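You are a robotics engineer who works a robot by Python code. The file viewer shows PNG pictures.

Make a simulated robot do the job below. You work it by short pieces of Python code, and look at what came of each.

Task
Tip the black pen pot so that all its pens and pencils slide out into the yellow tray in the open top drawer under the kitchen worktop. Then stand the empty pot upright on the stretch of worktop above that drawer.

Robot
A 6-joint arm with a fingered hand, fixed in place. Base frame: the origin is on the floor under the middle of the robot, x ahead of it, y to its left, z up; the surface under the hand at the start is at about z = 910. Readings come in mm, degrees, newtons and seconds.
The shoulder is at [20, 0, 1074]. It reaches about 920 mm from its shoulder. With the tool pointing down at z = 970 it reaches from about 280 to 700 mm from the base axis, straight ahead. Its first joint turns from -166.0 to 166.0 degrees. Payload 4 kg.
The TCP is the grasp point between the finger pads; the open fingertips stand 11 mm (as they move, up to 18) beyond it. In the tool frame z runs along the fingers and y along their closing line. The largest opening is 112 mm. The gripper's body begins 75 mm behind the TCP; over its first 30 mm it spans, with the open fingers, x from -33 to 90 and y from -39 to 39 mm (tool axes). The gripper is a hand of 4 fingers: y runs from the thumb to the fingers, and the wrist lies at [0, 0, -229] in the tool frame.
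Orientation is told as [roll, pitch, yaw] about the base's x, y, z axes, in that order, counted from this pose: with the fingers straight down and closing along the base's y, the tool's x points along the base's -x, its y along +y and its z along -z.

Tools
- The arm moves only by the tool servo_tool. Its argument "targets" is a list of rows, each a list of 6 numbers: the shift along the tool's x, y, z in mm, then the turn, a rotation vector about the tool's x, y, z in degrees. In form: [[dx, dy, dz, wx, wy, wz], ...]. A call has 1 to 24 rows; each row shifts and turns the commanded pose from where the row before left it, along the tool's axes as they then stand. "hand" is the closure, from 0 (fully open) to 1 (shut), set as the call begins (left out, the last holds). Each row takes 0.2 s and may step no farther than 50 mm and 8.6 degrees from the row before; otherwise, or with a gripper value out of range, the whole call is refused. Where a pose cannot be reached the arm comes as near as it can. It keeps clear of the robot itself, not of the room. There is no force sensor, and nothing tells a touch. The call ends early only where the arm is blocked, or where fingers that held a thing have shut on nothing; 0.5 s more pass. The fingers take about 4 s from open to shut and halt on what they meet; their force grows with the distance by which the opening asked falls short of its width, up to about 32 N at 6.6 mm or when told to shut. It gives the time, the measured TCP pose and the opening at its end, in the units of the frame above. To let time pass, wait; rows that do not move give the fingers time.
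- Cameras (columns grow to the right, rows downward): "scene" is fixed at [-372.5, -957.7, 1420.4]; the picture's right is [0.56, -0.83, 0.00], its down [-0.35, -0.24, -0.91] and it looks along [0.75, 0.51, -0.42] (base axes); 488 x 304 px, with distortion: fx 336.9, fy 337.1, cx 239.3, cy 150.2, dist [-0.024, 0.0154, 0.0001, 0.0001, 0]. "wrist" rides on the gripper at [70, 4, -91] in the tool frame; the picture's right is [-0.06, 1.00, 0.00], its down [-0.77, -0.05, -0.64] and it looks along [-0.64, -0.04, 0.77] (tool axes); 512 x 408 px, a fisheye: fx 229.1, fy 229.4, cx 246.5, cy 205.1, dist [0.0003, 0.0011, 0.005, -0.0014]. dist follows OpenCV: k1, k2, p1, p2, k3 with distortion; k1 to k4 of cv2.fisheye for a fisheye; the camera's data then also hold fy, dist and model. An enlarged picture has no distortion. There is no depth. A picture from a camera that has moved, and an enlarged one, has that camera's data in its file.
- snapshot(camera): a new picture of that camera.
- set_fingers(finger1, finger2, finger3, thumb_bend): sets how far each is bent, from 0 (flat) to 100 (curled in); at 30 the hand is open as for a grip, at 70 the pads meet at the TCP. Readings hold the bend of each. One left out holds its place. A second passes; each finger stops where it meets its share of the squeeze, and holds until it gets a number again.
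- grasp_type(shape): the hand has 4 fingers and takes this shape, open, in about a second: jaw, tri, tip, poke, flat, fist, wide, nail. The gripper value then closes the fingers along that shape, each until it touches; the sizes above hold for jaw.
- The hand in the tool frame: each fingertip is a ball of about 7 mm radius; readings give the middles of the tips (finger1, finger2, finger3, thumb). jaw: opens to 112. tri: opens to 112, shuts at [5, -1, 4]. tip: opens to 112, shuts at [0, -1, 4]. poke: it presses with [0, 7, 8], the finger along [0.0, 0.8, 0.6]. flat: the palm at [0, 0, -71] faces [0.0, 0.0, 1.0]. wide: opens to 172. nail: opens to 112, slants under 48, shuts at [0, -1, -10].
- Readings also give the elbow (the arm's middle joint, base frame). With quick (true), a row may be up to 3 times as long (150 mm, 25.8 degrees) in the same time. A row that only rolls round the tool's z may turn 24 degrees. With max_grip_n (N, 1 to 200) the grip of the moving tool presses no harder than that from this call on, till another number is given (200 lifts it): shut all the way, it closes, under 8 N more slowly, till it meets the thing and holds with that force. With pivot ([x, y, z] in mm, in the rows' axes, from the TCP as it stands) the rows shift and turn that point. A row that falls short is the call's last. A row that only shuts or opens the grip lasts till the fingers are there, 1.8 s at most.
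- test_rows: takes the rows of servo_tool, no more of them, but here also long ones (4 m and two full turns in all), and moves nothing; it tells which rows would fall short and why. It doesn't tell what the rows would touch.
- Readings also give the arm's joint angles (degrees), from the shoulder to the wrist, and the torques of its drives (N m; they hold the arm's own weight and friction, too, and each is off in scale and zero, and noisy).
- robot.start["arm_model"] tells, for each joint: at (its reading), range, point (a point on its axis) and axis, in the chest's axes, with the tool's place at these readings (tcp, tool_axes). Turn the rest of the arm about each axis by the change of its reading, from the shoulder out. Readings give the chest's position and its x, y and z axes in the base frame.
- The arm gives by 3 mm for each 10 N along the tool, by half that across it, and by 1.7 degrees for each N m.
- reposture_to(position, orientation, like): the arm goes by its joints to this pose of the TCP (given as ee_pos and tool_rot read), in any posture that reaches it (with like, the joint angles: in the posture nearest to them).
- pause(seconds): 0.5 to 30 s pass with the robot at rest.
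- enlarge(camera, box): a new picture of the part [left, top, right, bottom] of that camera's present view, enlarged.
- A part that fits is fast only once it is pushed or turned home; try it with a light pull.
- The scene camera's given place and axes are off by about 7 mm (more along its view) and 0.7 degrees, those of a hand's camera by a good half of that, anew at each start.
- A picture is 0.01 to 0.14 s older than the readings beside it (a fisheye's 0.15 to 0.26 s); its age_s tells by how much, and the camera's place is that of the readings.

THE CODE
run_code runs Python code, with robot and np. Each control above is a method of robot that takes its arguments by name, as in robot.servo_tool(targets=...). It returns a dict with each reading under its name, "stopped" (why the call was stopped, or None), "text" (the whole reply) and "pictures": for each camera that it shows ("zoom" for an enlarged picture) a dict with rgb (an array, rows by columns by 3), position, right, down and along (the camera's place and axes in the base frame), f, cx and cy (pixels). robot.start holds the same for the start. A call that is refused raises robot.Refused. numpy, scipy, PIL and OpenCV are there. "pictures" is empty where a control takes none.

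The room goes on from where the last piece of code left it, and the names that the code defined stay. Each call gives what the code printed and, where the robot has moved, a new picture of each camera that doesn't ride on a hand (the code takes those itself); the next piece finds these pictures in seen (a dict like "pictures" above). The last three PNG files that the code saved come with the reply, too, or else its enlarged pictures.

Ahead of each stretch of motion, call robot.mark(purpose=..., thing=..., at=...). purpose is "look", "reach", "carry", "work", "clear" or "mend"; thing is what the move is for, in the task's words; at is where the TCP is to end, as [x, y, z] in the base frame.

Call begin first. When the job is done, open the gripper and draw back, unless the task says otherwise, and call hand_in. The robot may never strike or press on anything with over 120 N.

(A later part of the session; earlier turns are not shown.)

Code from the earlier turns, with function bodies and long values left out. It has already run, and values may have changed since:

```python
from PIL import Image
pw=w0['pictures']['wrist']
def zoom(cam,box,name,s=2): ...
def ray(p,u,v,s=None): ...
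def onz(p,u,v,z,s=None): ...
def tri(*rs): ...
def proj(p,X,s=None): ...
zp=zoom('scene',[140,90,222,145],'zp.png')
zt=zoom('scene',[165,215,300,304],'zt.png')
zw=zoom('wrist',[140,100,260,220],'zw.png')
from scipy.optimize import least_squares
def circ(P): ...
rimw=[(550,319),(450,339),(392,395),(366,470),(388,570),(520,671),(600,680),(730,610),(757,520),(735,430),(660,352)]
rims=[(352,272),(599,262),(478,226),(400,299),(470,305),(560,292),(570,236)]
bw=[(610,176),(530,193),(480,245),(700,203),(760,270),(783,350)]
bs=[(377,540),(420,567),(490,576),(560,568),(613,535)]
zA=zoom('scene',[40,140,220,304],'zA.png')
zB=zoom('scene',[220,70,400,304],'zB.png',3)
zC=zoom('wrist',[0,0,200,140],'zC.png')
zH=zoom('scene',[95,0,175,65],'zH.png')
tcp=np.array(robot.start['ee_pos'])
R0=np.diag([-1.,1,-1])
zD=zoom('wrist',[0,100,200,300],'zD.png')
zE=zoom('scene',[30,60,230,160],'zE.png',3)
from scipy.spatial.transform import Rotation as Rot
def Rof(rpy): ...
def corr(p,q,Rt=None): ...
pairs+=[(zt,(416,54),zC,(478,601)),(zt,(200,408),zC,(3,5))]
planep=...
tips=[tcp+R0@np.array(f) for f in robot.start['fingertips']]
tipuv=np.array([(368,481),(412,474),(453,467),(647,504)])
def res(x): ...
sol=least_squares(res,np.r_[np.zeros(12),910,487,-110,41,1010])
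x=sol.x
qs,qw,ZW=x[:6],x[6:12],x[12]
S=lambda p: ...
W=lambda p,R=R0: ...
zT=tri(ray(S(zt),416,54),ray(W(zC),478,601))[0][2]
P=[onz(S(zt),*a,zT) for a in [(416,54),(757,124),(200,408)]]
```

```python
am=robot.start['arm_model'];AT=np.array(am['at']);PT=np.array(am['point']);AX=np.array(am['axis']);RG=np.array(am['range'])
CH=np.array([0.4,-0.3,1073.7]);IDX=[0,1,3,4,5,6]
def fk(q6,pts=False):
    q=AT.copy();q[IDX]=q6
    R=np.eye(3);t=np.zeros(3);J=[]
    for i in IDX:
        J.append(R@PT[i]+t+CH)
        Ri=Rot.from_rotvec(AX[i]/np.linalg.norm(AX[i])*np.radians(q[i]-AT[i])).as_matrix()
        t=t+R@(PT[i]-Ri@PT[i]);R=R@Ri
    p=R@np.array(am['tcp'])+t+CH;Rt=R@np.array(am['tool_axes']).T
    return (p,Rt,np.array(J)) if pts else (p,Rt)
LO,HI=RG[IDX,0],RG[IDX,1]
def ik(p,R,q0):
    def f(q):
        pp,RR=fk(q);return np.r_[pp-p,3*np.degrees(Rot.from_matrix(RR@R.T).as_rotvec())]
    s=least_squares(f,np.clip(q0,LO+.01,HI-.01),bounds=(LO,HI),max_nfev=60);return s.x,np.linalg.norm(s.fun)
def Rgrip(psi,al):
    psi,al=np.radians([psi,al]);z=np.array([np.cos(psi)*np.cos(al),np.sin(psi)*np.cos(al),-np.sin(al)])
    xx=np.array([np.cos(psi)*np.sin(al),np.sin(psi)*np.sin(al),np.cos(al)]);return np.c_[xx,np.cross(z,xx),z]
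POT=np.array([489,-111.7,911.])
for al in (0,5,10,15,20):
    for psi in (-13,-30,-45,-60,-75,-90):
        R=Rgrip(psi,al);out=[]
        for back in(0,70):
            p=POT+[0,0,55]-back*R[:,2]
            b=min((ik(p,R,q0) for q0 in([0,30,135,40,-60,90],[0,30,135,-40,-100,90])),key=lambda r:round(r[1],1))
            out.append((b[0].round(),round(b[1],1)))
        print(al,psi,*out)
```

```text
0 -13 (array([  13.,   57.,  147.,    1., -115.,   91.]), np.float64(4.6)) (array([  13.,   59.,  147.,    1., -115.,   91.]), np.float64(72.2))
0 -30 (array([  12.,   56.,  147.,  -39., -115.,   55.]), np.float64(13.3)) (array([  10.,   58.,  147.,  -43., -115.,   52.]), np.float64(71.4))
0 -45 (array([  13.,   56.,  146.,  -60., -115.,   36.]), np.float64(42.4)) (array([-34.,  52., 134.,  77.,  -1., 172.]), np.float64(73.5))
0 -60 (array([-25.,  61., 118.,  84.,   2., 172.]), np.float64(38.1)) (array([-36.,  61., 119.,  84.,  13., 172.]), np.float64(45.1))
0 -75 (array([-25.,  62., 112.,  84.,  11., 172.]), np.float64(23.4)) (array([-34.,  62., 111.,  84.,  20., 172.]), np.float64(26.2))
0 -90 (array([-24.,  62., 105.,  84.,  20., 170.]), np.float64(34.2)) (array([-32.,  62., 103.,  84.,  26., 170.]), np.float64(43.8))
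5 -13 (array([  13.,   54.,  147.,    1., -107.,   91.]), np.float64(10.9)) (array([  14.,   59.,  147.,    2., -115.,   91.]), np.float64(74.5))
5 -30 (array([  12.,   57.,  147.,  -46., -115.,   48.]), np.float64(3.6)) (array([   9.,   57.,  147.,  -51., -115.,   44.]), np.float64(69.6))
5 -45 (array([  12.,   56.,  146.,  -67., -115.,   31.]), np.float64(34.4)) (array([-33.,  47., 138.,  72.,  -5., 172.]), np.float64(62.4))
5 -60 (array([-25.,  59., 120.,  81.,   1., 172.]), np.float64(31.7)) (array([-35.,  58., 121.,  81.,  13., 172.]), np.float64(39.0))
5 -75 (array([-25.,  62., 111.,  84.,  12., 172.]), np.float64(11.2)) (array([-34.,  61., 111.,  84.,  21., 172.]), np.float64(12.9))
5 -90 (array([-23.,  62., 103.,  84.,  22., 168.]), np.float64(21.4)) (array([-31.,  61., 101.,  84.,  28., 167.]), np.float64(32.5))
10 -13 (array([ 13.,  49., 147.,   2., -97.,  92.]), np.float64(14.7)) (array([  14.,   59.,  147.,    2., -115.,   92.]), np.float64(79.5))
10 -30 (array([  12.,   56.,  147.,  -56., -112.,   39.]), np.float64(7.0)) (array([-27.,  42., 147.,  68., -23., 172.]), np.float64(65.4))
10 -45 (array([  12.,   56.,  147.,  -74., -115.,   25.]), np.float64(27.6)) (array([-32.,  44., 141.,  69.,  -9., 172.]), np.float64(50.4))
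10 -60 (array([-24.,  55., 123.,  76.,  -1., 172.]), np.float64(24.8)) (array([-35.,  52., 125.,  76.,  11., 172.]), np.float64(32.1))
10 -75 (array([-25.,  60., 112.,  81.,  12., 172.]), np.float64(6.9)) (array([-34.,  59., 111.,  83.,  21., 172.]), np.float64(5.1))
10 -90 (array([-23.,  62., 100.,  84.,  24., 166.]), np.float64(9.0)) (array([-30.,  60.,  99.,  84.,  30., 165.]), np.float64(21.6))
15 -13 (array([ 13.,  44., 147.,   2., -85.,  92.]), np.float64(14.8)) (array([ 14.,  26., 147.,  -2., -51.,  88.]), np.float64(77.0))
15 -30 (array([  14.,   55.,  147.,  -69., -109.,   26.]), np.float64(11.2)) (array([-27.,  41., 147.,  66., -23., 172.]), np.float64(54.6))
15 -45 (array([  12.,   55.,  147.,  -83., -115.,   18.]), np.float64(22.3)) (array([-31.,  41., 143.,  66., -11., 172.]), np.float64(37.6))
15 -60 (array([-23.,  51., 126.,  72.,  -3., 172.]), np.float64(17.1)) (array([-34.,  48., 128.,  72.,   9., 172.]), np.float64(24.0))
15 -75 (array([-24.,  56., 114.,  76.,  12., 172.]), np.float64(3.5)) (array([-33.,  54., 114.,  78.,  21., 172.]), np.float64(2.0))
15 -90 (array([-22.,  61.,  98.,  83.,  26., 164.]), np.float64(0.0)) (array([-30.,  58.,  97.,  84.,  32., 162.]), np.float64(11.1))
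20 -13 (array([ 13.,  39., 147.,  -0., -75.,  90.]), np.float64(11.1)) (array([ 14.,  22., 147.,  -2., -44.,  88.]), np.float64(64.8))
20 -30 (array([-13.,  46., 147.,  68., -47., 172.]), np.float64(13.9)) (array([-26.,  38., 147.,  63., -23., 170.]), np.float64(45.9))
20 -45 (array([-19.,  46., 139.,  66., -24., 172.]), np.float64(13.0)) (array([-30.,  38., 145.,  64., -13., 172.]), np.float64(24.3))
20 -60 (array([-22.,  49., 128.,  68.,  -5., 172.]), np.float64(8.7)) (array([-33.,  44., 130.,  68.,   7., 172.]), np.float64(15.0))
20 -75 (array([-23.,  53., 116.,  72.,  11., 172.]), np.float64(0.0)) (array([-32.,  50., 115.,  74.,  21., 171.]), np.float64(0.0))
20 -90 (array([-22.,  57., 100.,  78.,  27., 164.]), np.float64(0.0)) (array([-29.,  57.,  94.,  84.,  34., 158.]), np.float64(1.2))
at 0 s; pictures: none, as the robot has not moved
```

```python
TC=np.array([172.5,-575.,0]);th=np.radians(15.6);U=np.array([np.cos(th),np.sin(th),0]);V=np.array([np.sin(th),-np.cos(th),0]);Z=np.array([0,0,1.])
ZF=769.
def sdbox(P,lo,hi):
    lo,hi=np.array(lo,float),np.array(hi,float);d=np.maximum(lo-P,P-hi)
    return np.linalg.norm(np.maximum(d,0),axis=1)+np.minimum(d.max(1),0)
def env(P):
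    T=np.c_[(P-TC)@U,(P-TC)@V,P[:,2]]
    return {'top':sdbox(P,[277,-750,878],[900,1200,911]),'cab':sdbox(P,[297,-160,0],[900,1200,880]),'floor':sdbox(P,[0,-696,750],[500,-170,ZF]),
     'dl':sdbox(P,[0,-174,750],[500,-156,851]),'dr':sdbox(P,[0,-698,750],[500,-682,851]),'df':sdbox(P,[-28,-730,730],[-5,-120,880]),
     'tn':sdbox(T,[-103,-73,ZF],[-100,73,815]),'tf':sdbox(T,[100,-73,ZF],[103,73,815]),'tl':sdbox(T,[-103,-73,ZF],[103,-70,815]),'tr':sdbox(T,[-103,70,ZF],[103,73,815]),
     'ket':np.maximum(np.linalg.norm(P[:,:2]-[605,-425],axis=1)-115,P[:,2]-1155)}
HS=[]
for xx,sg in((0,-1),(19,1),(0,1),(-19,1)):
    HS+=[(xx,sg*28,-71,13),(xx,sg*48,-38,12),(xx,sg*50,-12,12),(xx,sg*47,8,9)]
HS+=[(a,b,c,10) for a in(-23,23) for b in(-29,29) for c in(-81,-110)]+[(72,4,-93,25)]+[(0,0,c,38) for c in(-130,-160,-190)]
HS=np.array(HS,float)
def body(q):
    p,R,J=fk(q,True)
    P=[p+HS[:,:3]@R.T];r=[HS[:,3]];nm=['hand']*len(HS);nm[24]='cam';nm[:4]=['thumb']*4
    P+=[J[[4,3]]];r+=[[50,50]];nm+=['j6','j5']
    P+=[np.array([J[3]+(J[2]-J[3])*t for t in(.25,.5,.75,1)])];r+=[[50]*4];nm+=['fore']*4
    return np.vstack(P),np.concatenate(r),nm
def clear(P,r,nm,n=3):
    o=[(round(float((d-r).min())),k,nm[int((d-r).argmin())]) for k,d in env(P).items()];return sorted(o)[:n]
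HP,RP,HG=97.,40.7,46.
def pourpose(al,be,ga,phi,lip):
    al,be,ga,phi=np.radians([al,be,ga,phi])
    u=np.array([np.cos(phi),np.sin(phi),0]);v=np.array([np.sin(phi),-np.cos(phi),0])
    a=np.cos(be)*u-np.sin(be)*Z;m=np.sin(be)*u+np.cos(be)*Z
    h=np.cos(ga)*v-np.sin(ga)*m
    z=np.cos(al)*h-np.sin(al)*a;xx=np.sin(al)*h+np.cos(al)*a
    return lip+RP*m-(HP-HG)*a,np.c_[xx,np.cross(z,xx),z]
def potpts(p,R,al):
    al=np.radians(al);a=R@np.array([np.cos(al),0,-np.sin(al)]);y=R[:,1];h=np.cross(a,y)
    return np.array([p+a*(t-HG)+RP*(np.cos(w)*y+np.sin(w)*h) for t in np.linspace(0,HP,9) for w in np.linspace(0,2*np.pi,24,endpoint=False)])
for al in (12,14,16,18):
    for psi in (-78,-81,-84,-87):
        R=Rgrip(psi,al);out=[]
        for back,up in((0,0),(70,10),(0,60)):
            b=ik(POT+[0,0,HG+up]-back*R[:,2],R,[-23,55,110,75,15,165]);out.append((b[0].round(),round(float(b[1]),1)))
        print(al,psi,*out)
al=15
for phi in(15.6,25,35):
  for ga in(10,20,30,40):
    print('phi',phi,'ga',ga);q=[65,70,110,0,-60,0]
    for be,s,h in((0,-20,835),(25,-5,818),(45,-15,812),(60,-40,810),(65,-75,815)):
        u=np.array([np.cos(np.radians(phi)),np.sin(np.radians(phi)),0])
        p,R=pourpose(al,be,ga,phi,TC+s*u+h*Z);q,e=ik(p,R,q)
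        print('  ',be,q.round(),round(e,1),clear(*body(q)))
```

```text
102.,  84.,  28., 165.]), 1.4) (array([-23.,  53., 106.,  83.,  21., 162.]), 0.0)
14 -87 (array([-23.,  61., 101.,  82.,  23., 167.]), 0.0) (array([-31.,  58.,  99.,  84.,  30., 163.]), 7.3) (array([-23.,  54., 103.,  84.,  24., 160.]), 1.0)
16 -78 (array([-24.,  57., 112.,  76.,  14., 172.]), 1.4) (array([-32.,  54., 110.,  79.,  23., 170.]), 0.0) (array([-24.,  50., 113.,  78.,  16., 166.]), 0.0)
16 -81 (array([-23.,  58., 109.,  77.,  17., 171.]), 0.0) (array([-32.,  56., 106.,  81.,  26., 167.]), 0.0) (array([-24.,  51., 109.,  79.,  19., 164.]), 0.0)
16 -84 (array([-23.,  59., 106.,  78.,  20., 169.]), 0.0) (array([-31.,  57., 102.,  83.,  29., 164.]), 0.0) (array([-23.,  52., 106.,  81.,  22., 162.]), 0.0)
16 -87 (array([-23.,  60., 102.,  80.,  23., 167.]), 0.0) (array([-30.,  58.,  98.,  84.,  31., 162.]), 3.1) (array([-23.,  53., 103.,  83.,  24., 160.]), 0.0)
18 -78 (array([-23.,  56., 112.,  74.,  14., 172.]), 0.2) (array([-32.,  53., 111.,  77.,  24., 169.]), 0.0) (array([-23.,  48., 113.,  76.,  16., 165.]), 0.0)
18 -81 (array([-23.,  57., 109.,  75.,  17., 171.]), 0.0) (array([-31.,  54., 107.,  79.,  26., 167.]), 0.0) (array([-23.,  49., 110.,  78.,  19., 163.]), 0.0)
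18 -84 (array([-23.,  58., 106.,  76.,  20., 169.]), 0.0) (array([-31.,  55., 102.,  81.,  29., 164.]), 0.0) (array([-23.,  50., 106.,  79.,  22., 162.]), 0.0)
18 -87 (array([-22.,  59., 103.,  78.,  23., 167.]), 0.0) (array([-30.,  57.,  98.,  84.,  31., 161.]), 0.0) (array([-22.,  52., 103.,  81.,  25., 160.]), 0.0)
phi 15.6 ga 10
   0 [ 88.  70. 120. -68. -91. -70.] 0.0 [(20, 'tl', 'thumb'), (21, 'tn', 'thumb'), (22, 'df', 'j5')]
   25 [  80.   73.  117.  -58. -104.  -83.] 0.0 [(12, 'tl', 'cam'), (31, 'tf', 'cam'), (39, 'tn', 'thumb')]
   45 [  77.   75.  115.  -48. -110.  -93.] 0.0 [(-18, 'tl', 'cam'), (20, 'tf', 'cam'), (28, 'floor', 'cam')]
   60 [  78.   76.  114.  -36. -112.  -96.] 0.0 [(-24, 'tl', 'cam'), (8, 'floor', 'cam'), (33, 'tn', 'thumb')]
   65 [  81.   75.  114.  -26. -111.  -91.] 0.0 [(-24, 'tl', 'cam'), (6, 'floor', 'cam'), (26, 'tn', 'thumb')]
phi 15.6 ga 20
   0 [ 68.  62. 121.  51. -63.  50.] 0.0 [(21, 'tn', 'thumb'), (22, 'tl', 'thumb'), (51, 'floor', 'thumb')]
   25 [ 57.  72. 117.  84. -50.  61.] 0.0 [(-1, 'top', 'j5'), (22, 'tl', 'thumb'), (35, 'tf', 'cam')]
   45 [ 53.  74. 112.  84. -43.  42.] 18.3 [(-30, 'top', 'j5'), (3, 'tl', 'cam'), (16, 'tf', 'cam')]
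   60 [ 54.  75. 109.  84. -42.  27.] 35.7 [(-33, 'top', 'j5'), (-8, 'tl', 'cam'), (25, 'tf', 'cam')]
   65 [ 58.  74. 110.  84. -46.  22.] 42.5 [(-7, 'top', 'j5'), (-6, 'tl', 'cam'), (35, 'floor', 'cam')]
phi 15.6 ga 30
   0 [ 72.  54. 120.  27. -51.  23.] 0.0 [(22, 'tn', 'thumb'), (28, 'tl', 'thumb'), (53, 'floor', 'thumb')]
   25 [ 56.  64. 116.  64. -41.  39.] 0.0 [(27, 'tl', 'thumb'), (31, 'top', 'cam'), (41, 'tf', 'cam')]
   45 [ 51.  73. 110.  81. -35.  36.] 0.0 [(-36, 'top', 'j5'), (0, 'tl', 'cam'), (12, 'tf', 'cam')]
   60 [ 51.  76. 106.  84. -32.  24.] 16.6 [(-54, 'top', 'j5'), (-10, 'tl', 'cam'), (20, 'tf', 'cam')]
   65 [ 55.  75. 106.  84. -35.  19.] 25.4 [(-32, 'top', 'j5'), (-7, 'tl', 'cam'), (30, 'floor', 'cam')]
phi 15.6 ga 40
   0 [ 74.  49. 117.  19. -35.  12.] 0.0 [(24, 'tn', 'thumb'), (30, 'tl', 'thumb'), (57, 'floor', 'thumb')]
   25 [ 57.  59. 113.  53. -29.  24.] 0.0 [(25, 'top', 'cam'), (31, 'tl', 'thumb'), (44, 'tn', 'thumb')]
   45 [ 50.  69. 106.  72. -23.  22.] 0.0 [(-8, 'top', 'j6'), (10, 'tl', 'cam'), (12, 'tf', 'cam')]
   60 [ 49.  77. 101.  84. -22.  18.] 0.0 [(-58, 'top', 'j5'), (-7, 'tl', 'cam'), (16, 'tf', 'cam')]
   65 [ 53.  77. 101.  84. -25.  14.] 9.4 [(-55, 'top', 'j5'), (-5, 'tl', 'cam'), (26, 'floor', 'cam')]
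phi 25 ga 10
   0 [ 77.  64. 119.  30. -83.  27.] 0.0 [(21, 'tn', 'thumb'), (29, 'tl', 'thumb'), (32, 'df', 'j6')]
   25 [ 81.  68. 119. -24. -96. -51.] 0.0 [(12, 'tl', 'cam'), (37, 'tn', 'thumb'), (41, 'tf', 'cam')]
   45 [  78.   72.  117.  -20. -103.  -65.] 0.0 [(-17, 'tl', 'cam'), (28, 'floor', 'cam'), (32, 'tf', 'cam')]
   60 [  78.   74.  115.  -10. -107.  -70.] 0.0 [(-25, 'tl', 'cam'), (8, 'floor', 'cam'), (31, 'tn', 'thumb')]
   65 [  81.   74.  113.    1. -107.  -64.] 0.0 [(-23, 'tl', 'cam'), (6, 'floor', 'cam'), (25, 'tn', 'thumb')]
phi 25 ga 20
   0 [ 84.  57. 121.  -7. -69. -13.] 0.0 [(21, 'tn', 'thumb'), (29, 'tl', 'thumb'), (51, 'floor', 'thumb')]
   25 [  85.   73.  119.  -84.  -93. -113.] 0.2 [(22, 'tl', 'cam'), (26, 'df', 'j5'), (39, 'tn', 'thumb')]
   45 [  80.   72.  118.  -57. -102. -104.] 0.0 [(-9, 'tl', 'cam'), (25, 'tf', 'cam'), (37, 'floor', 'cam')]
   60 [  79.   74.  115.  -41. -106. -103.] 0.0 [(-26, 'tl', 'cam'), (13, 'floor', 'cam'), (35, 'tn', 'thumb')]
   65 [  82.   73.  114.  -31. -105.  -97.] 0.0 [(-21, 'tl', 'cam'), (11, 'floor', 'cam'), (29, 'tn', 'thumb')]
phi 25 ga 30
   0 [ 81.  53. 119.   1. -53.  -7.] 0.0 [(21, 'tn', 'thumb'), (33, 'tl', 'thumb'), (53, 'floor', 'thumb')]
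   25 [ 61.  63. 119.  59. -55.  31.] 0.0 [(30, 'tl', 'thumb'), (39, 'tn', 'thumb'), (44, 'top', 'cam')]
   45 [ 55.  73. 115.  84. -48.  39.] 2.3 [(-16, 'top', 'j5'), (0, 'tl', 'cam'), (21, 'tf', 'cam')]
   60 [ 55.  75. 110.  84. -45.  25.] 22.9 [(-25, 'top', 'j5'), (-11, 'tl', 'cam'), (30, 'tf', 'cam')]
   65 [ 59.  74. 109.  84. -49.  19.] 29.1 [(-6, 'tl', 'cam'), (-3, 'top', 'j5'), (32, 'floor', 'cam')]
phi 25 ga 40
   0 [ 80.  49. 116.   4. -37.  -7.] 0.0 [(22, 'tn', 'thumb'), (38, 'tl', 'thumb'), (57, 'floor', 'thumb')]
   25 [ 61.  57. 117.  46. -41.  15.] 0.0 [(36, 'tl', 'thumb'), (37, 'top', 'cam'), (41, 'tn', 'thumb')]
   45 [ 53.  68. 112.  72. -36.  23.] 0.0 [(-1, 'top', 'j5'), (6, 'tl', 'cam'), (18, 'tf', 'cam')]
   60 [ 52.  76. 107.  84. -34.  21.] 4.8 [(-48, 'top', 'j5'), (-13, 'tl', 'cam'), (24, 'tf', 'cam')]
   65 [ 56.  76. 106.  84. -37.  16.] 13.3 [(-29, 'top', 'j5'), (-6, 'tl', 'cam'), (28, 'floor', 'cam')]
phi 35 ga 10
   0 [ 76.  75. 113.  84. -95.  81.] 8.4 [(2, 'df', 'j6'), (21, 'tn', 'thumb'), (31, 'tl', 'hand')]
   25 [ 75.  69. 118.  31. -95.   4.] 0.0 [(13, 'tl', 'cam'), (32, 'df', 'j6'), (36, 'tn', 'thumb')]
   45 [  76.   71.  117.   18. -102.  -28.] 0.0 [(-12, 'tl', 'cam'), (28, 'floor', 'cam'), (38, 'tn', 'thumb')]
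   60 [  78.   75.  113.   22. -107.  -38.] 0.0 [(-22, 'tl', 'cam'), (8, 'floor', 'cam'), (29, 'df', 'j6')]
   65 [  80.   76.  110.   33. -108.  -32.] 0.0 [(-19, 'tl', 'cam'), (3, 'df', 'j6'), (6, 'floor', 'cam')]
phi 35 ga 20
   0 [ 95.  61. 116. -46. -58. -55.] 0.0 [(20, 'tn', 'thumb'), (36, 'df', 'j6'), (39, 'tl', 'thumb')]
   25 [ 75.  63. 121.  21. -82.  -9.] 0.0 [(23, 'tl', 'cam'), (37, 'tn', 'thumb'), (54, 'tf', 'cam')]
   45 [ 79.  67. 120. -15. -94. -63.] 0.0 [(-7, 'tl', 'cam'), (37, 'floor', 'cam'), (39, 'tf', 'cam')]
   60 [  78.   71.  116.   -7. -101.  -69.] 0.0 [(-23, 'tl', 'cam'), (13, 'floor', 'cam'), (33, 'tn', 'thumb')]
   65 [  80.   72.  114.    5. -101.  -62.] 0.0 [(-19, 'tl', 'cam'), (11, 'floor', 'cam'), (29, 'tn', 'thumb')]
phi 35 ga 30
   0 [ 90.  54. 116. -23. -48. -35.] 0.0 [(21, 'tn', 'thumb'), (41, 'tl', 'thumb'), (53, 'floor', 'thumb')]
   25 [ 69.  59. 121.  33. -67.   2.] 0.0 [(33, 'tl', 'cam'), (39, 'tn', 'thumb'), (56, 'tf', 'cam')]
   45 [ 60.  72. 117.  84. -63.  37.] 7.2 [(3, 'tl', 'cam'), (17, 'top', 'j5'), (34, 'tf', 'cam')]
   60 [ 60.  74. 113.  84. -60.  24.] 27.5 [(-11, 'tl', 'cam'), (10, 'top', 'j5'), (35, 'floor', 'cam')]
   65 [ 65.  74. 111.  84. -66.  18.] 29.8 [(-6, 'tl', 'cam'), (33, 'floor', 'cam'), (34, 'top', 'j5')]
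phi 35 ga 40
   0 [ 86.  50. 113. -11. -34. -26.] 0.0 [(21, 'tn', 'thumb'), (47, 'tl', 'thumb'), (56, 'dr', 'hand')]
   25 [ 67.  55. 119.  32. -51.  -3.] 0.0 [(40, 'tl', 'thumb'), (40, 'tn', 'thumb'), (51, 'top', 'cam')]
   45 [ 57.  68. 117.  72. -51.  23.] 0.0 [(5, 'tl', 'cam'), (13, 'top', 'j5'), (28, 'tf', 'cam')]
   60 [ 56.  74. 111.  84. -48.  22.] 11.4 [(-18, 'top', 'j5'), (-15, 'tl', 'cam'), (30, 'floor', 'cam')]
   65 [ 60.  75. 109.  84. -51.  16.] 16.8 [(-6, 'tl', 'cam'), (1, 'top', 'j5'), (30, 'floor', 'cam')]
at 0 s; pictures: none, as the robot has not moved
```

```python
def jdet(q):
    p,R=fk(q);Jm=[]
    for i in range(6):
        d=np.zeros(6);d[i]=0.01;p2,R2=fk(q+d)
        Jm.append(np.r_[(p2-p)/300,Rot.from_matrix(R2@R.T).as_rotvec()]/np.radians(.01))
    return round(float(np.linalg.det(Jm)),2)
print('start',jdet(AT[IDX]),'grasp',jdet(np.array([-23.,58,109,77,17,171])))
al=15;HG=42.
for phi in(35,42,50):
  for ga in(42,52,62):
    print('phi',phi,'ga',ga);q=[85,50,110,0,-40,0]
    for be,s,h in((0,-20,835),(25,0,820),(40,0,820),(50,-25,828),(58,-60,840)):
        u=np.array([np.cos(np.radians(phi)),np.sin(np.radians(phi)),0])
        p,R=pourpose(al,be,ga,phi,TC+s*u+h*Z);q,e=ik(p,R,q)
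        print('  ',be,q.round(),round(e,1),jdet(q),clear(*body(q),2))
```

```text
start -0.12 grasp -1.51
phi 35 ga 42
   0 [ 86.  50. 112. -10. -30. -25.] 0.0 -1.43 [(19, 'tn', 'thumb'), (49, 'tl', 'thumb')]
   25 [ 66.  54. 119.  32. -47.  -4.] 0.0 -0.89 [(43, 'tn', 'thumb'), (44, 'tl', 'thumb')]
   40 [ 57.  62. 118.  61. -48.  15.] 0.0 -0.82 [(25, 'tl', 'cam'), (35, 'tf', 'cam')]
   50 [ 56.  67. 116.  75. -48.  20.] 0.0 -0.79 [(16, 'top', 'j5'), (17, 'tl', 'cam')]
   58 [ 59.  70. 114.  83. -50.  21.] 0.0 -0.75 [(9, 'top', 'j5'), (17, 'tl', 'cam')]
phi 35 ga 52
   0 [ 83.  48. 107.  -3. -15. -23.] 0.0 -1.8 [(22, 'tn', 'thumb'), (46, 'dr', 'hand')]
   25 [ 64.  52. 114.  32. -31.  -8.] 0.0 -1.34 [(40, 'top', 'cam'), (46, 'tn', 'thumb')]
   40 [ 55.  59. 114.  55. -33.   4.] 0.0 -1.23 [(27, 'top', 'cam'), (31, 'tl', 'cam')]
   50 [ 54.  63. 112.  66. -34.   7.] 0.0 -1.18 [(23, 'tl', 'cam'), (34, 'top', 'j5')]
   58 [ 56.  67. 110.  74. -36.   7.] 0.0 -1.12 [(13, 'top', 'j5'), (23, 'tl', 'cam')]
phi 35 ga 62
   0 [ 81.  48. 100.   2.   1. -22.] 0.0 -2.04 [(26, 'tn', 'thumb'), (39, 'dr', 'hand')]
   25 [ 62.  51. 108.  33. -15. -12.] 0.0 -1.72 [(31, 'top', 'cam'), (50, 'tn', 'thumb')]
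   40 [ 54.  58. 108.  52. -17.  -4.] 0.0 -1.6 [(17, 'top', 'cam'), (37, 'tl', 'cam')]
   50 [ 52.  62. 106.  63. -19.  -3.] 0.0 -1.53 [(24, 'top', 'j6'), (28, 'tl', 'cam')]
   58 [ 54.  66. 104.  70. -22.  -3.] 0.0 -1.47 [(19, 'top', 'j6'), (29, 'tl', 'cam')]
phi 42 ga 42
   0 [ 89.  51. 109. -18. -26. -35.] 0.0 -1.56 [(19, 'tn', 'thumb'), (52, 'dr', 'hand')]
   25 [ 72.  53. 119.  16. -52. -22.] 0.0 -0.77 [(43, 'tn', 'thumb'), (47, 'tl', 'cam')]
   40 [ 61.  61. 121.  55. -57.   7.] 0.0 -0.57 [(26, 'tl', 'cam'), (42, 'tf', 'cam')]
   50 [ 59.  67. 118.  74. -58.  18.] 0.0 -0.54 [(17, 'tl', 'cam'), (31, 'top', 'j5')]
   58 [ 62.  70. 115.  84. -60.  21.] 0.6 -0.52 [(17, 'tl', 'cam'), (28, 'top', 'j5')]
phi 42 ga 52
   0 [ 86.  49. 104.  -9. -12. -31.] 0.0 -1.87 [(22, 'tn', 'thumb'), (44, 'dr', 'hand')]
   25 [ 68.  51. 116.  23. -36. -19.] 0.0 -1.22 [(45, 'tn', 'thumb'), (50, 'top', 'cam')]
   40 [ 58.  57. 117.  50. -42.  -2.] 0.0 -1.0 [(31, 'tl', 'cam'), (38, 'top', 'cam')]
   50 [ 56.  63. 116.  64. -44.   5.] 0.0 -0.94 [(22, 'tl', 'cam'), (41, 'top', 'j5')]
   58 [ 58.  66. 113.  73. -46.   6.] 0.0 -0.9 [(22, 'tl', 'cam'), (23, 'top', 'j5')]
phi 42 ga 62
   0 [ 82.  49.  98.  -2.   2. -30.] 0.0 -2.07 [(26, 'tn', 'thumb'), (37, 'dr', 'hand')]
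   25 [ 65.  50. 110.  28. -20. -20.] 0.0 -1.62 [(40, 'top', 'cam'), (48, 'tn', 'thumb')]
   40 [ 56.  56. 112.  49. -26.  -8.] 0.0 -1.42 [(27, 'top', 'cam'), (36, 'tl', 'cam')]
   50 [ 54.  61. 110.  61. -28.  -4.] 0.0 -1.34 [(27, 'tl', 'cam'), (36, 'top', 'j6')]
   58 [ 56.  65. 107.  69. -32.  -3.] 0.0 -1.28 [(28, 'tl', 'cam'), (29, 'top', 'j5')]
phi 50 ga 42
   0 [ 92.  53. 104. -26. -20. -45.] 0.0 -1.73 [(21, 'tn', 'thumb'), (43, 'tr', 'thumb')]
   25 [ 80.  52. 119.  -7. -53. -48.] 0.0 -0.77 [(43, 'tn', 'thumb'), (47, 'tl', 'cam')]
   40 [ 68.  57. 122.  31. -67. -20.] 0.0 -0.33 [(28, 'tl', 'cam'), (52, 'tf', 'cam')]
   50 [ 64.  65. 120.  66. -70.   9.] 0.0 -0.27 [(18, 'tl', 'cam'), (58, 'tf', 'cam')]
   58 [ 66.  70. 115.  82. -72.  18.] 0.0 -0.26 [(16, 'tl', 'cam'), (50, 'top', 'j5')]
phi 50 ga 52
   0 [ 88.  50. 101. -16.  -8. -40.] 0.0 -1.95 [(22, 'tn', 'thumb'), (43, 'dr', 'hand')]
   25 [ 73.  50. 116.  10. -40. -35.] 0.0 -1.13 [(44, 'tn', 'thumb'), (54, 'tl', 'cam')]
   40 [ 63.  56. 120.  40. -51. -14.] 0.0 -0.76 [(33, 'tl', 'cam'), (49, 'tf', 'cam')]
   50 [ 60.  62. 118.  59. -55.  -1.] 0.0 -0.66 [(22, 'tl', 'cam'), (52, 'tf', 'cam')]
   58 [ 62.  66. 115.  70. -57.   3.] 0.0 -0.63 [(21, 'tl', 'cam'), (42, 'top', 'j5')]
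phi 50 ga 62
   0 [ 84.  50.  95.  -8.   4. -38.] 0.0 -2.1 [(26, 'tn', 'thumb'), (35, 'dr', 'hand')]
   25 [ 69.  49. 112.  20. -25. -30.] 0.0 -1.52 [(47, 'tn', 'thumb'), (51, 'top', 'cam')]
   40 [ 59.  55. 116.  43. -35. -15.] 0.0 -1.19 [(36, 'tl', 'cam'), (40, 'top', 'cam')]
   50 [ 57.  60. 114.  57. -39.  -8.] 0.0 -1.09 [(26, 'tl', 'cam'), (47, 'tf', 'cam')]
   58 [ 58.  64. 111.  66. -42.  -6.] 0.0 -1.03 [(26, 'tl', 'cam'), (38, 'top', 'j5')]
at 0 s; pictures: none, as the robot has not moved
```

```python
print('spout',tri(ray(S(zE),765,143),ray(W(zD),748,568)))
AL=16.;HG=43.;PSI=-83.
Rg=Rgrip(PSI,AL);Pg=POT+[0,0,HG]
Ppre=Pg-85*Rg[:,2]+[0,0,8]
qg,e=ik(Pg,Rg,[-23,55,110,75,15,165]);print(qg,e,clear(*body(qg)))
Rpre=Rgrip(-80,18)
qp,e=ik(Ppre,Rpre,qg);print(Ppre,qp,e,clear(*body(qp)))
tops=np.array([[532.7,-111.2,1083.4],[446.3,-112.3,1084.6],[494.6,-126.2,1049],[507.5,-79.2,1054.8],[470.3,-81.2,1055.4],[472.1,-140.9,1054.9]])
obs=np.vstack([tops+(POT-tops)*t for t in np.linspace(0,.5,6)]+[potpts(Pg,Rg,AL)])
HO=HS.copy();HO[:16,1]*=np.tile([1,1.2,1.3,1.35],4)
for t in np.linspace(0,1,21):
    q=AT[IDX]+(qp-AT[IDX])*t;p,R=fk(q);P=p+HO[:,:3]@R.T
    d=np.linalg.norm(P[:,None]-obs[None],axis=2)-HO[:,3:4]
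    print(round(t,2),p,round(d.min()),jdet(q),clear(*body(q),1))
def rpy(R): return Rot.from_matrix(R@R0.T).as_euler('xyz',degrees=True)
print(rpy(Rpre))
```

```text
spout (array([ 643.9,  306.4, 1112. ]), [np.float64(0.1323899790518202), np.float64(0.13238997905181457)])
[-23.2  59.2 106.5  77.7  19.2 170.1] 5.365879104861436e-13 [(14, 'top', 'hand'), (45, 'cab', 'hand'), (81, 'dl', 'hand')]
[479.  -30.6 985.4] [-33.2  54.6 105.9  79.2  27.1 166.8] 5.466312824804175e-13 [(45, 'top', 'hand'), (76, 'cab', 'hand'), (153, 'dl', 'hand')]
0.0 [ 398.6  -33.6 1241.9] 148 -0.12 [(272, 'ket', 'thumb')]
0.05 [ 413.9  -29.1 1220.8] 131 -0.22 [(275, 'ket', 'j6')]
0.1 [ 427.4  -25.1 1199.2] 115 -0.32 [(270, 'top', 'hand')]
0.15 [ 439.2  -21.8 1177.3] 103 -0.42 [(247, 'top', 'hand')]
0.2 [ 449.2  -19.1 1155.3] 95 -0.52 [(223, 'top', 'hand')]
0.25 [ 457.5  -17.3 1133.5] 83 -0.62 [(200, 'top', 'hand')]
0.3 [ 464.1  -16.2 1112.1] 60 -0.73 [(179, 'top', 'hand')]
0.35 [ 469.1  -16.  1091.5] 38 -0.83 [(159, 'top', 'hand')]
0.4 [ 472.6  -16.6 1072. ] 18 -0.92 [(141, 'top', 'thumb')]
0.45 [ 474.9  -18.  1053.8] 0 -1.01 [(119, 'top', 'thumb')]
0.5 [ 476.2  -20.1 1037.1] 1 -1.09 [(97, 'top', 'thumb')]
0.55 [ 476.6  -22.8 1022.3] -3 -1.17 [(77, 'top', 'thumb')]
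0.6 [ 476.4  -25.8 1009.5] -8 -1.23 [(59, 'top', 'thumb')]
0.65 [475.9 -29.  998.8] -5 -1.29 [(45, 'top', 'thumb')]
0.7 [475.3 -32.1 990.4] -5 -1.34 [(34, 'top', 'thumb')]
0.75 [474.8 -34.8 984.3] 2 -1.38 [(28, 'top', 'thumb')]
0.8 [474.6 -36.8 980.5] 8 -1.41 [(27, 'top', 'thumb')]
0.85 [474.8 -37.7 978.9] 15 -1.43 [(30, 'top', 'thumb')]
0.9 [475.6 -37.2 979.3] 25 -1.44 [(38, 'top', 'thumb')]
0.95 [477.  -35.  981.6] 34 -1.45 [(49, 'top', 'thumb')]
1.0 [479.  -30.6 985.4] 41 -1.44 [(45, 'top', 'hand')]
[  0.  72. 100.]
at 0 s; pictures: none, as the robot has not moved
```

```python
for back,up,a_,ps in((130,20,22,-79),(140,30,24,-79)):
    Ppre=Pg-back*Rg[:,2]+[0,0,up];Rpre=Rgrip(ps,a_)
    qp,e=ik(Ppre,Rpre,qg);print(Ppre,qp,round(e,1),clear(*body(qp)),rpy(Rpre))
    o=[]
    for t in np.linspace(0,1,21):
        q=AT[IDX]+(qp-AT[IDX])*t;p,R=fk(q);P=p+HO[:,:3]@R.T
        d=np.linalg.norm(P[:,None]-obs[None],axis=2)-HO[:,3:4]
        B,r,_=body(q);sp=min((np.linalg.norm(B-[644,306,z],axis=1)-r).min() for z in (1112,1160,1210,1250))
        o.append((round(d.min()),clear(*body(q),1)[0][0],round(sp)))
    print(np.array(o).min(0))
```

```text
[ 473.8   12.3 1009.8] [-37.5  50.4 103.3  79.6  32.5 162. ] 0.0 [(69, 'top', 'hand'), (100, 'cab', 'hand'), (202, 'dl', 'hand')] [  0.  68. 101.]
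[ 13  52 171]
[ 472.6   21.9 1022.6] [-38.2  48.3 102.1  79.7  34.3 159.5] 0.0 [(82, 'top', 'hand'), (113, 'cab', 'hand'), (218, 'dl', 'hand')] [ -0.  66. 101.]
[ 21  65 169]
at 0 s; pictures: none, as the robot has not moved
```

```python
Ppre=Pg-150*Rg[:,2]+[0,0,45];Rpre=Rgrip(-79,26)
qp,e=ik(Ppre,Rpre,qg);print(Ppre,qp,e)
robot.mark(purpose='reach',thing='black pen pot',at=Pg.tolist())
st=robot.reposture_to(position=Ppre.tolist(),orientation=rpy(Rpre).tolist(),like=[qp[0],qp[1],0,*qp[2:]])
print(st['text'])
def pose(s): return np.array(s['ee_pos'],float),Rof(s['tool_rot'])
print(fk(np.array(st['joint angles'])[IDX])[0])
def snap(name):
    p=robot.snapshot(camera='wrist')['pictures']['wrist'];p['s']=2
    Image.fromarray(p['rgb']).resize((1024,816),Image.LANCZOS).save(name);return p
w1=snap('w1.png')
zF=zoom('scene',[60,30,240,160],'zF.png',3)
```

```text
[ 471.4   31.4 1040.3] [-38.9  45.9 100.4  80.5  36.3 156. ] 2.703583175511595e-13
t: 5.3
ee_pos: [471.0, 31.5, 1042.2]
tool_rot: [-0.4, 64.1, 100.7]
finger_gap: 112.0
shape: jaw
bend: [30.0, 30.0, 30.0, 30.0]
fingertips: [[19.1, 61.3, 4.7], [-0.5, 61.6, 5.0], [-19.0, 61.5, 4.7], [0.1, -63.9, 2.2]]
joint angles: [-38.8, 45.9, 0.0, 100.7, 80.4, 36.1, 156.4]
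joint torques: [-0.17, -22.1, -1.05, -2.17, 1.22, -0.29, 0.06]
elbow: [255.5, 189.9, 1318.8]
chest position: [-1.4, 0.7, 1075.1]
chest axes: [[1.0, 0.0, 0.0], [0.0, 1.0, 0.0], [0.0, 0.0, 1.0]]
[ 471.6   30.4 1040. ]
zF.png {'position': array([-372.5, -957.7, 1420.4]), 'right': array([ 0.6, -0.8,  0. ]), 'down': array([-0.3, -0.2, -0.9]), 'along': array([ 0.8,  0.5, -0.4]), 'f': 793.0, 'cx': 455.8, 'cy': 284.9, 'age_s': 0.114, 's': 3} (308, 488, 3)
at 5 s; pictures: scene, w1.png, zF.png
```

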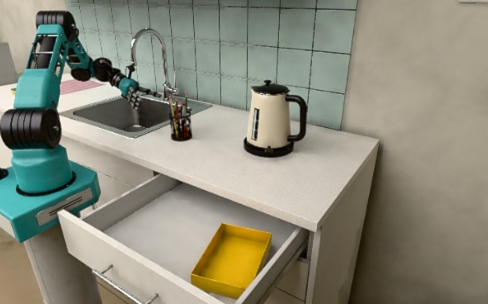

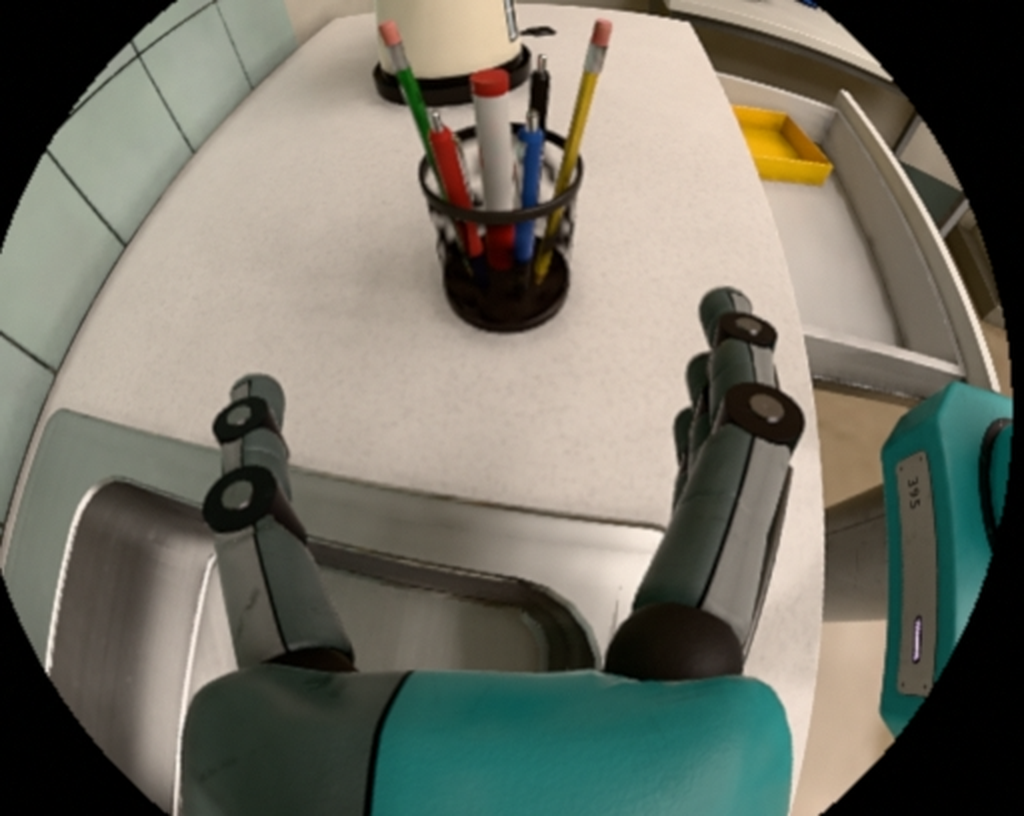

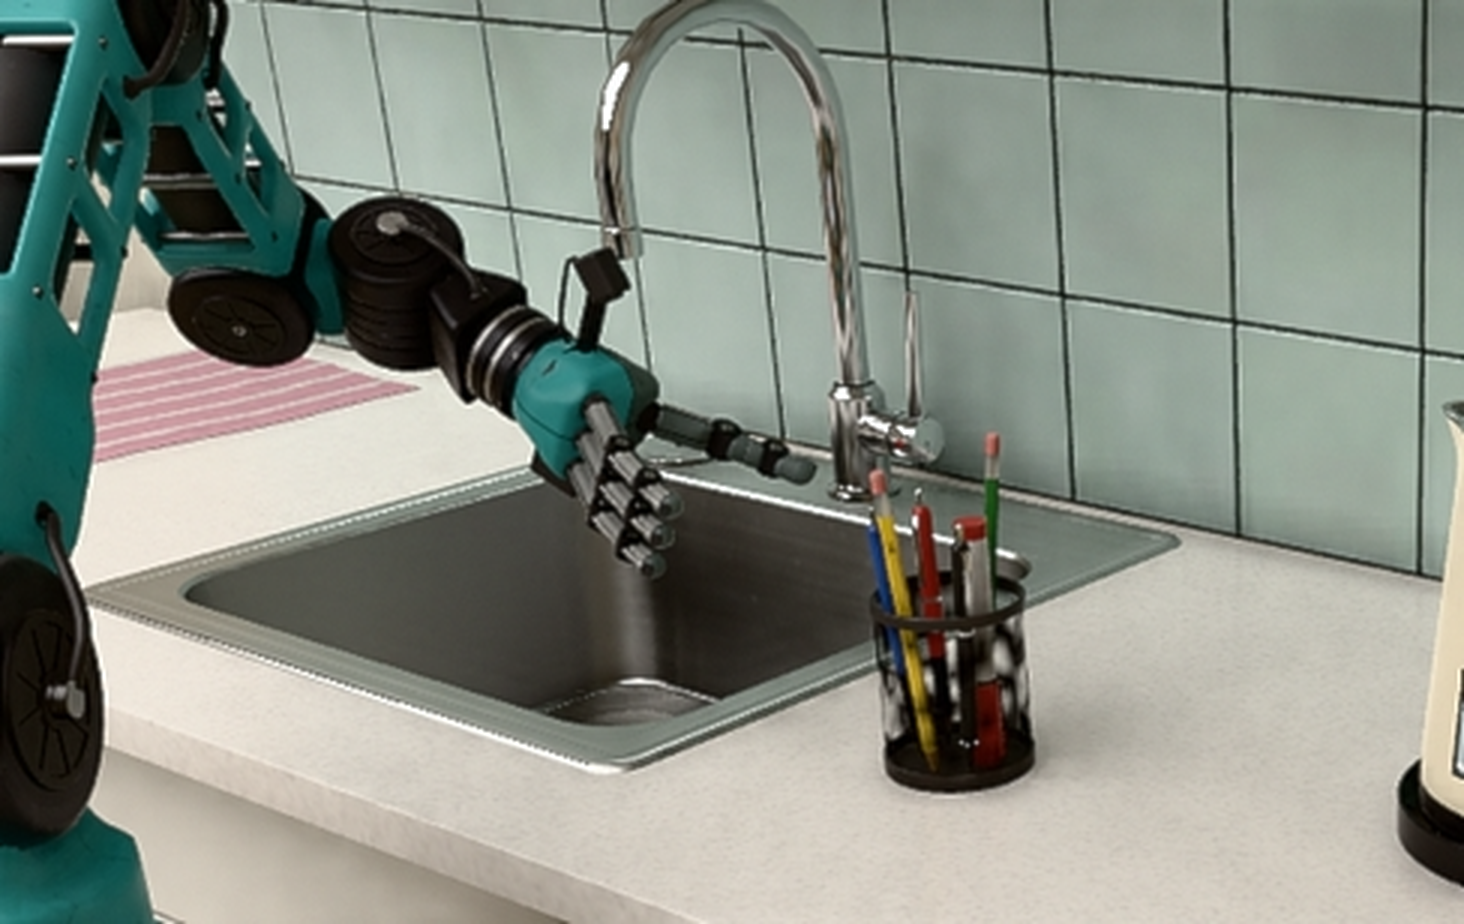

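```python
p1,R1=pose(st)
z1=zoom('wrist',[165,0,335,175],'z1.png')
z2=zoom('wrist',[350,25,440,115],'z2.png')
z3=zoom('scene',[65,40,160,115],'z3.png',3)
```

```text
z1.png {'position': array([ 458.1,   79.3, 1143.5]), 'right': array([-1. , -0.2, -0.1]), 'down': array([-0.1,  0.9, -0.4]), 'along': array([ 0.1, -0.4, -0.9]), 'f': 424.4, 'cx': 244.7, 'cy': 567.9, 'age_s': 0.188, 's': 2} (512, 512, 3)
z2.png {'position': array([ 458.1,   79.3, 1143.5]), 'right': array([-1. , -0.2, -0.1]), 'down': array([-0.1,  0.9, -0.4]), 'along': array([ 0.1, -0.4, -0.9]), 'f': 301.7, 'cx': -135.2, 'cy': 646.8, 'age_s': 0.188, 's': 2} (512, 512, 3)
z3.png {'position': array([-372.5, -957.7, 1420.4]), 'right': array([ 0.6, -0.8,  0. ]), 'down': array([-0.3, -0.2, -0.9]), 'along': array([ 0.8,  0.5, -0.4]), 'f': 1371.7, 'cx': 763.0, 'cy': 451.5, 'age_s': 0.114, 's': 3} (308, 488, 3)
at 5 s; pictures: z1.png, z2.png, z3.png
```

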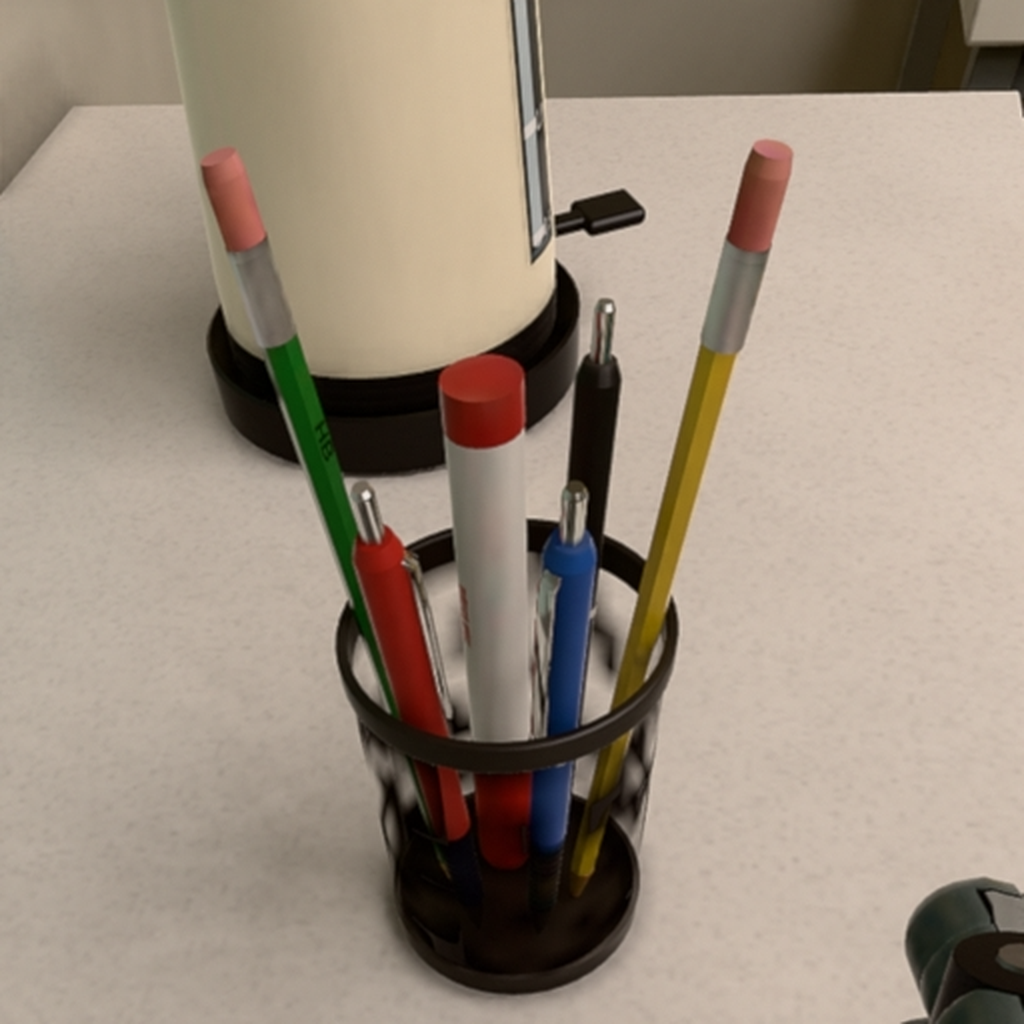

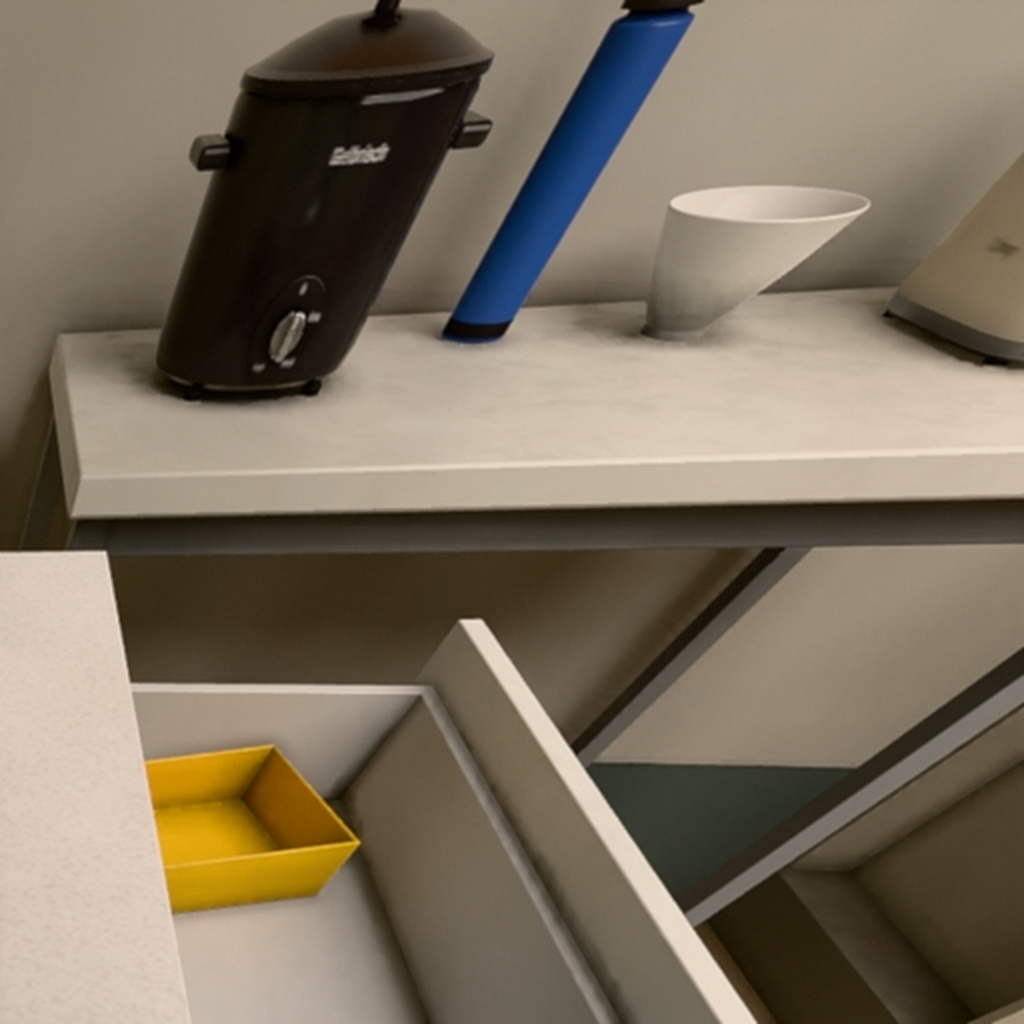

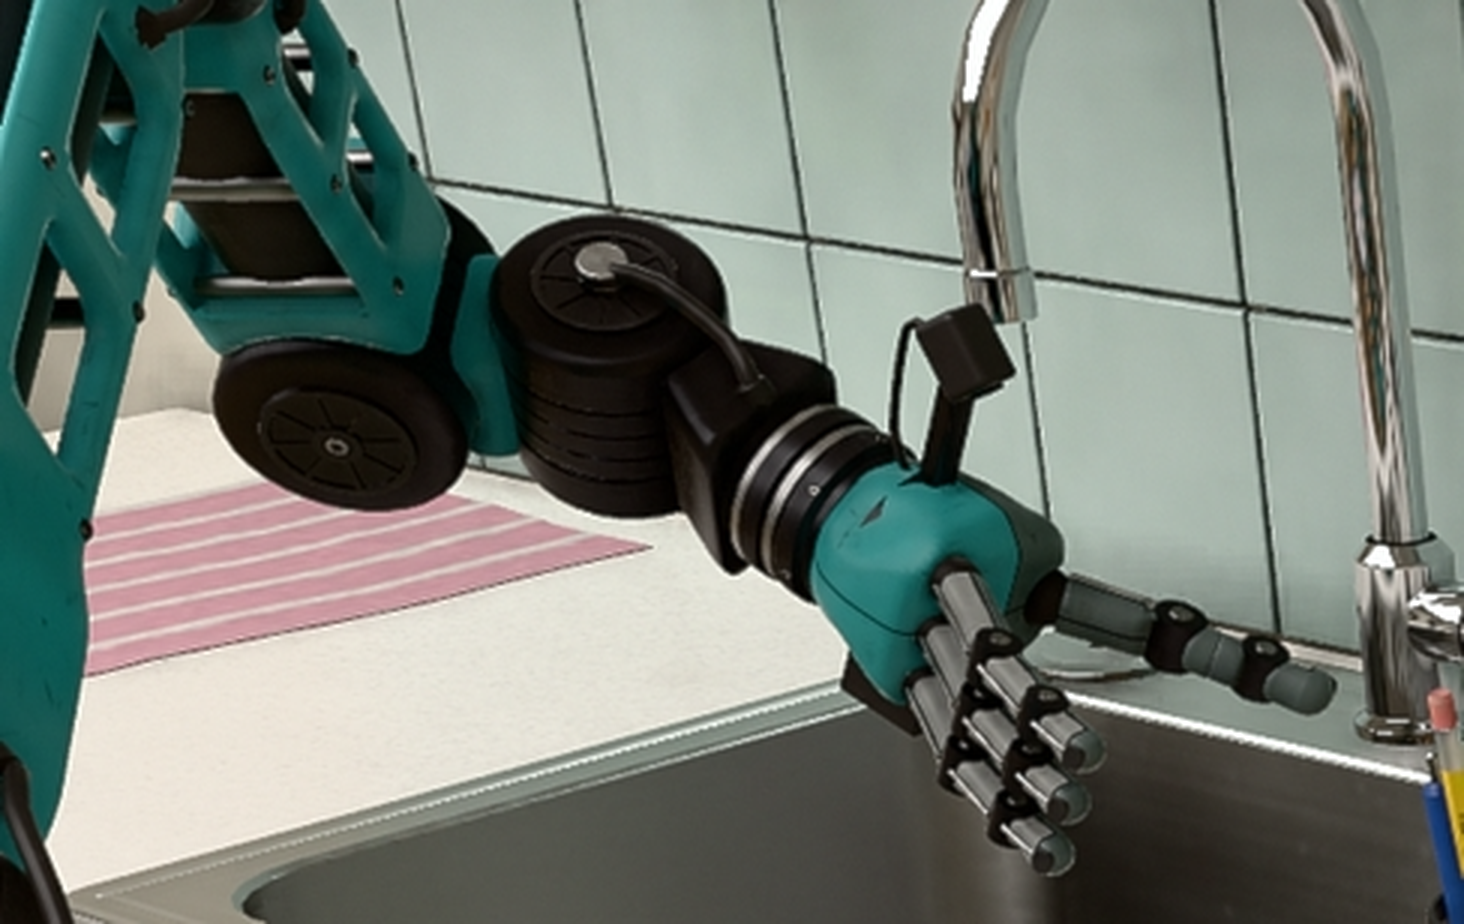

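```python
t1=[(220,157),(772,149),(483,372),(362,489),(575,489),(605,303)]
multi=[[('s',pairs[i][0],pairs[i][1]),(R0,pairs[i][2],pairs[i][3]),(R1,z1,t1[i])] for i in range(6)]
multi+=[[('s',zt,(416,54)),(R0,zC,(478,601))],[('s',zt,(200,408)),(R0,zC,(3,5)),(R1,z2,(360,843))],[('s',zB,(781,601)),(R1,z2,(106,551)),(R1,z1,(1019,92))],[('s',zB,(1027,273)),(R1,z1,(75,106))]]
rim1=[(335,645),(679,628),(540,519),(430,534),(620,543)]
b1=[(517,993),(450,978),(410,938),(590,971),(628,925)]
tips1=[p1+R1@np.array(f) for f in st['fingertips']];tipuv1=np.array([(1084,750),(1069,801),(1053,854),(1313,692)])
def camf(x):
    return lambda k,p: corr(p,x[:6]) if isinstance(k,str) else corr(p,x[6:12],k)
def res2(x):
    r=list(res(x));C=camf(x);pot=x[13:17]
    for m in multi:
        rs=[ray(C(k,p),*uv) for k,p,uv in m];X,_=tri(*rs)
        for o,d in rs: r+=list(np.cross(X-o,d)/(0.5+np.linalg.norm(X-o)/1500))
        if m[0][1] is zB: r.append((X[2]-x[12])/2)
    for pts,z in((rim1,pot[3]),(b1,x[12])):
        r+=[(np.linalg.norm(onz(C(R1,z1),*a,z)[:2]-pot[:2])-pot[2])/1 for a in pts]
    r+=list((proj(C('s',z3),tips1)-tipuv1).ravel()/4)
    return np.array(r)
sol=least_squares(res2,x);x=sol.x;print(x.round(2).tolist(),sol.cost,np.abs(sol.fun).max())
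qs,qw,ZW=x[:6],x[6:12],x[12];C=camf(x)
for m in multi: 
    X,e=tri(*[ray(C(k,p),*uv) for k,p,uv in m]);print(X,np.array(e))
for z in(810,813,816): print(z,[onz(S(zt),*a,z) for a in [(416,54),(757,124),(200,408)]],onz(W(z2,R1),273,746,z),onz(W(z2,R1),360,843,z))
for z in(760,765,770): print(z,onz(W(z2,R1),316,896,z))
for z in(870,880): print('front',z,onz(W(z2,R1),460,620,z),onz(W(z2,R1),718,1023,z))
print('kettle switch',tri(ray(W(z1,R1),610,207),ray(S(zB),592,316),ray(W(zD),258,459)))
```

```text
[3.42, -3.57, -2.99, -0.09, 0.29, 0.07, -1.41, 2.55, -1.07, 0.06, -0.24, -0.2, 912.14, 491.63, -108.77, 40.84, 1007.54] 29.105982844857547 2.4466058401581776
[ 535.1 -108.1 1084. ] [0.7 0.6 0.2]
[ 448.4 -109.5 1084.4] [0.2 0.2 0.3]
[ 496.9 -123.3 1049.5] [0.2 0.3 0.3]
[ 510.   -75.9 1054.7] [0.1 0.3 0.3]
[ 472.8  -77.9 1055. ] [0.3 0.4 0.3]
[ 474.5 -138.1 1054.9] [0.2 0.3 0.2]
[ 255.  -476.1  814.6] [0.3 0.3]
[  57.9 -530.2  812.7] [0.4 0.2 0.4]
[ 285.1 -743.6  911.3] [0.2 0.4 0.2]
[ 899.2 -741.7  911.7] [0.4 0.4]
810 [array([ 259.4, -472.3,  810. ]), array([ 300.1, -613.8,  810. ]), array([  60.1, -528.6,  810. ])] [  95.5 -678.4  810. ] [  54.  -535.4  810. ]
813 [array([ 256.3, -474.7,  813. ]), array([ 296.8, -615.5,  813. ]), array([  58. , -530.7,  813. ])] [  98.8 -671.5  813. ] [  57.6 -529.9  813. ]
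816 [array([ 253.2, -477.1,  816. ]), array([ 293.5, -617.2,  816. ]), array([  55.9, -532.9,  816. ])] [ 102.  -664.7  816. ] [  61.2 -524.3  816. ]
760 [  47.1 -546.4  760. ]
765 [  52.4 -538.3  765. ]
770 [  57.7 -530.1  770. ]
front 870 [ -19.  -743.1  870. ] [ -17.8 -273.6  870. ]
front 880 [  -1.6 -712.9  880. ] [  -0.4 -260.6  880. ]
kettle switch (array([ 503.9, -483.7,  951. ]), [np.float64(1.316899816652714), np.float64(0.7084775484535061), np.float64(1.5209004554526753)])
at 5 s; pictures: none, as the robot has not moved
```

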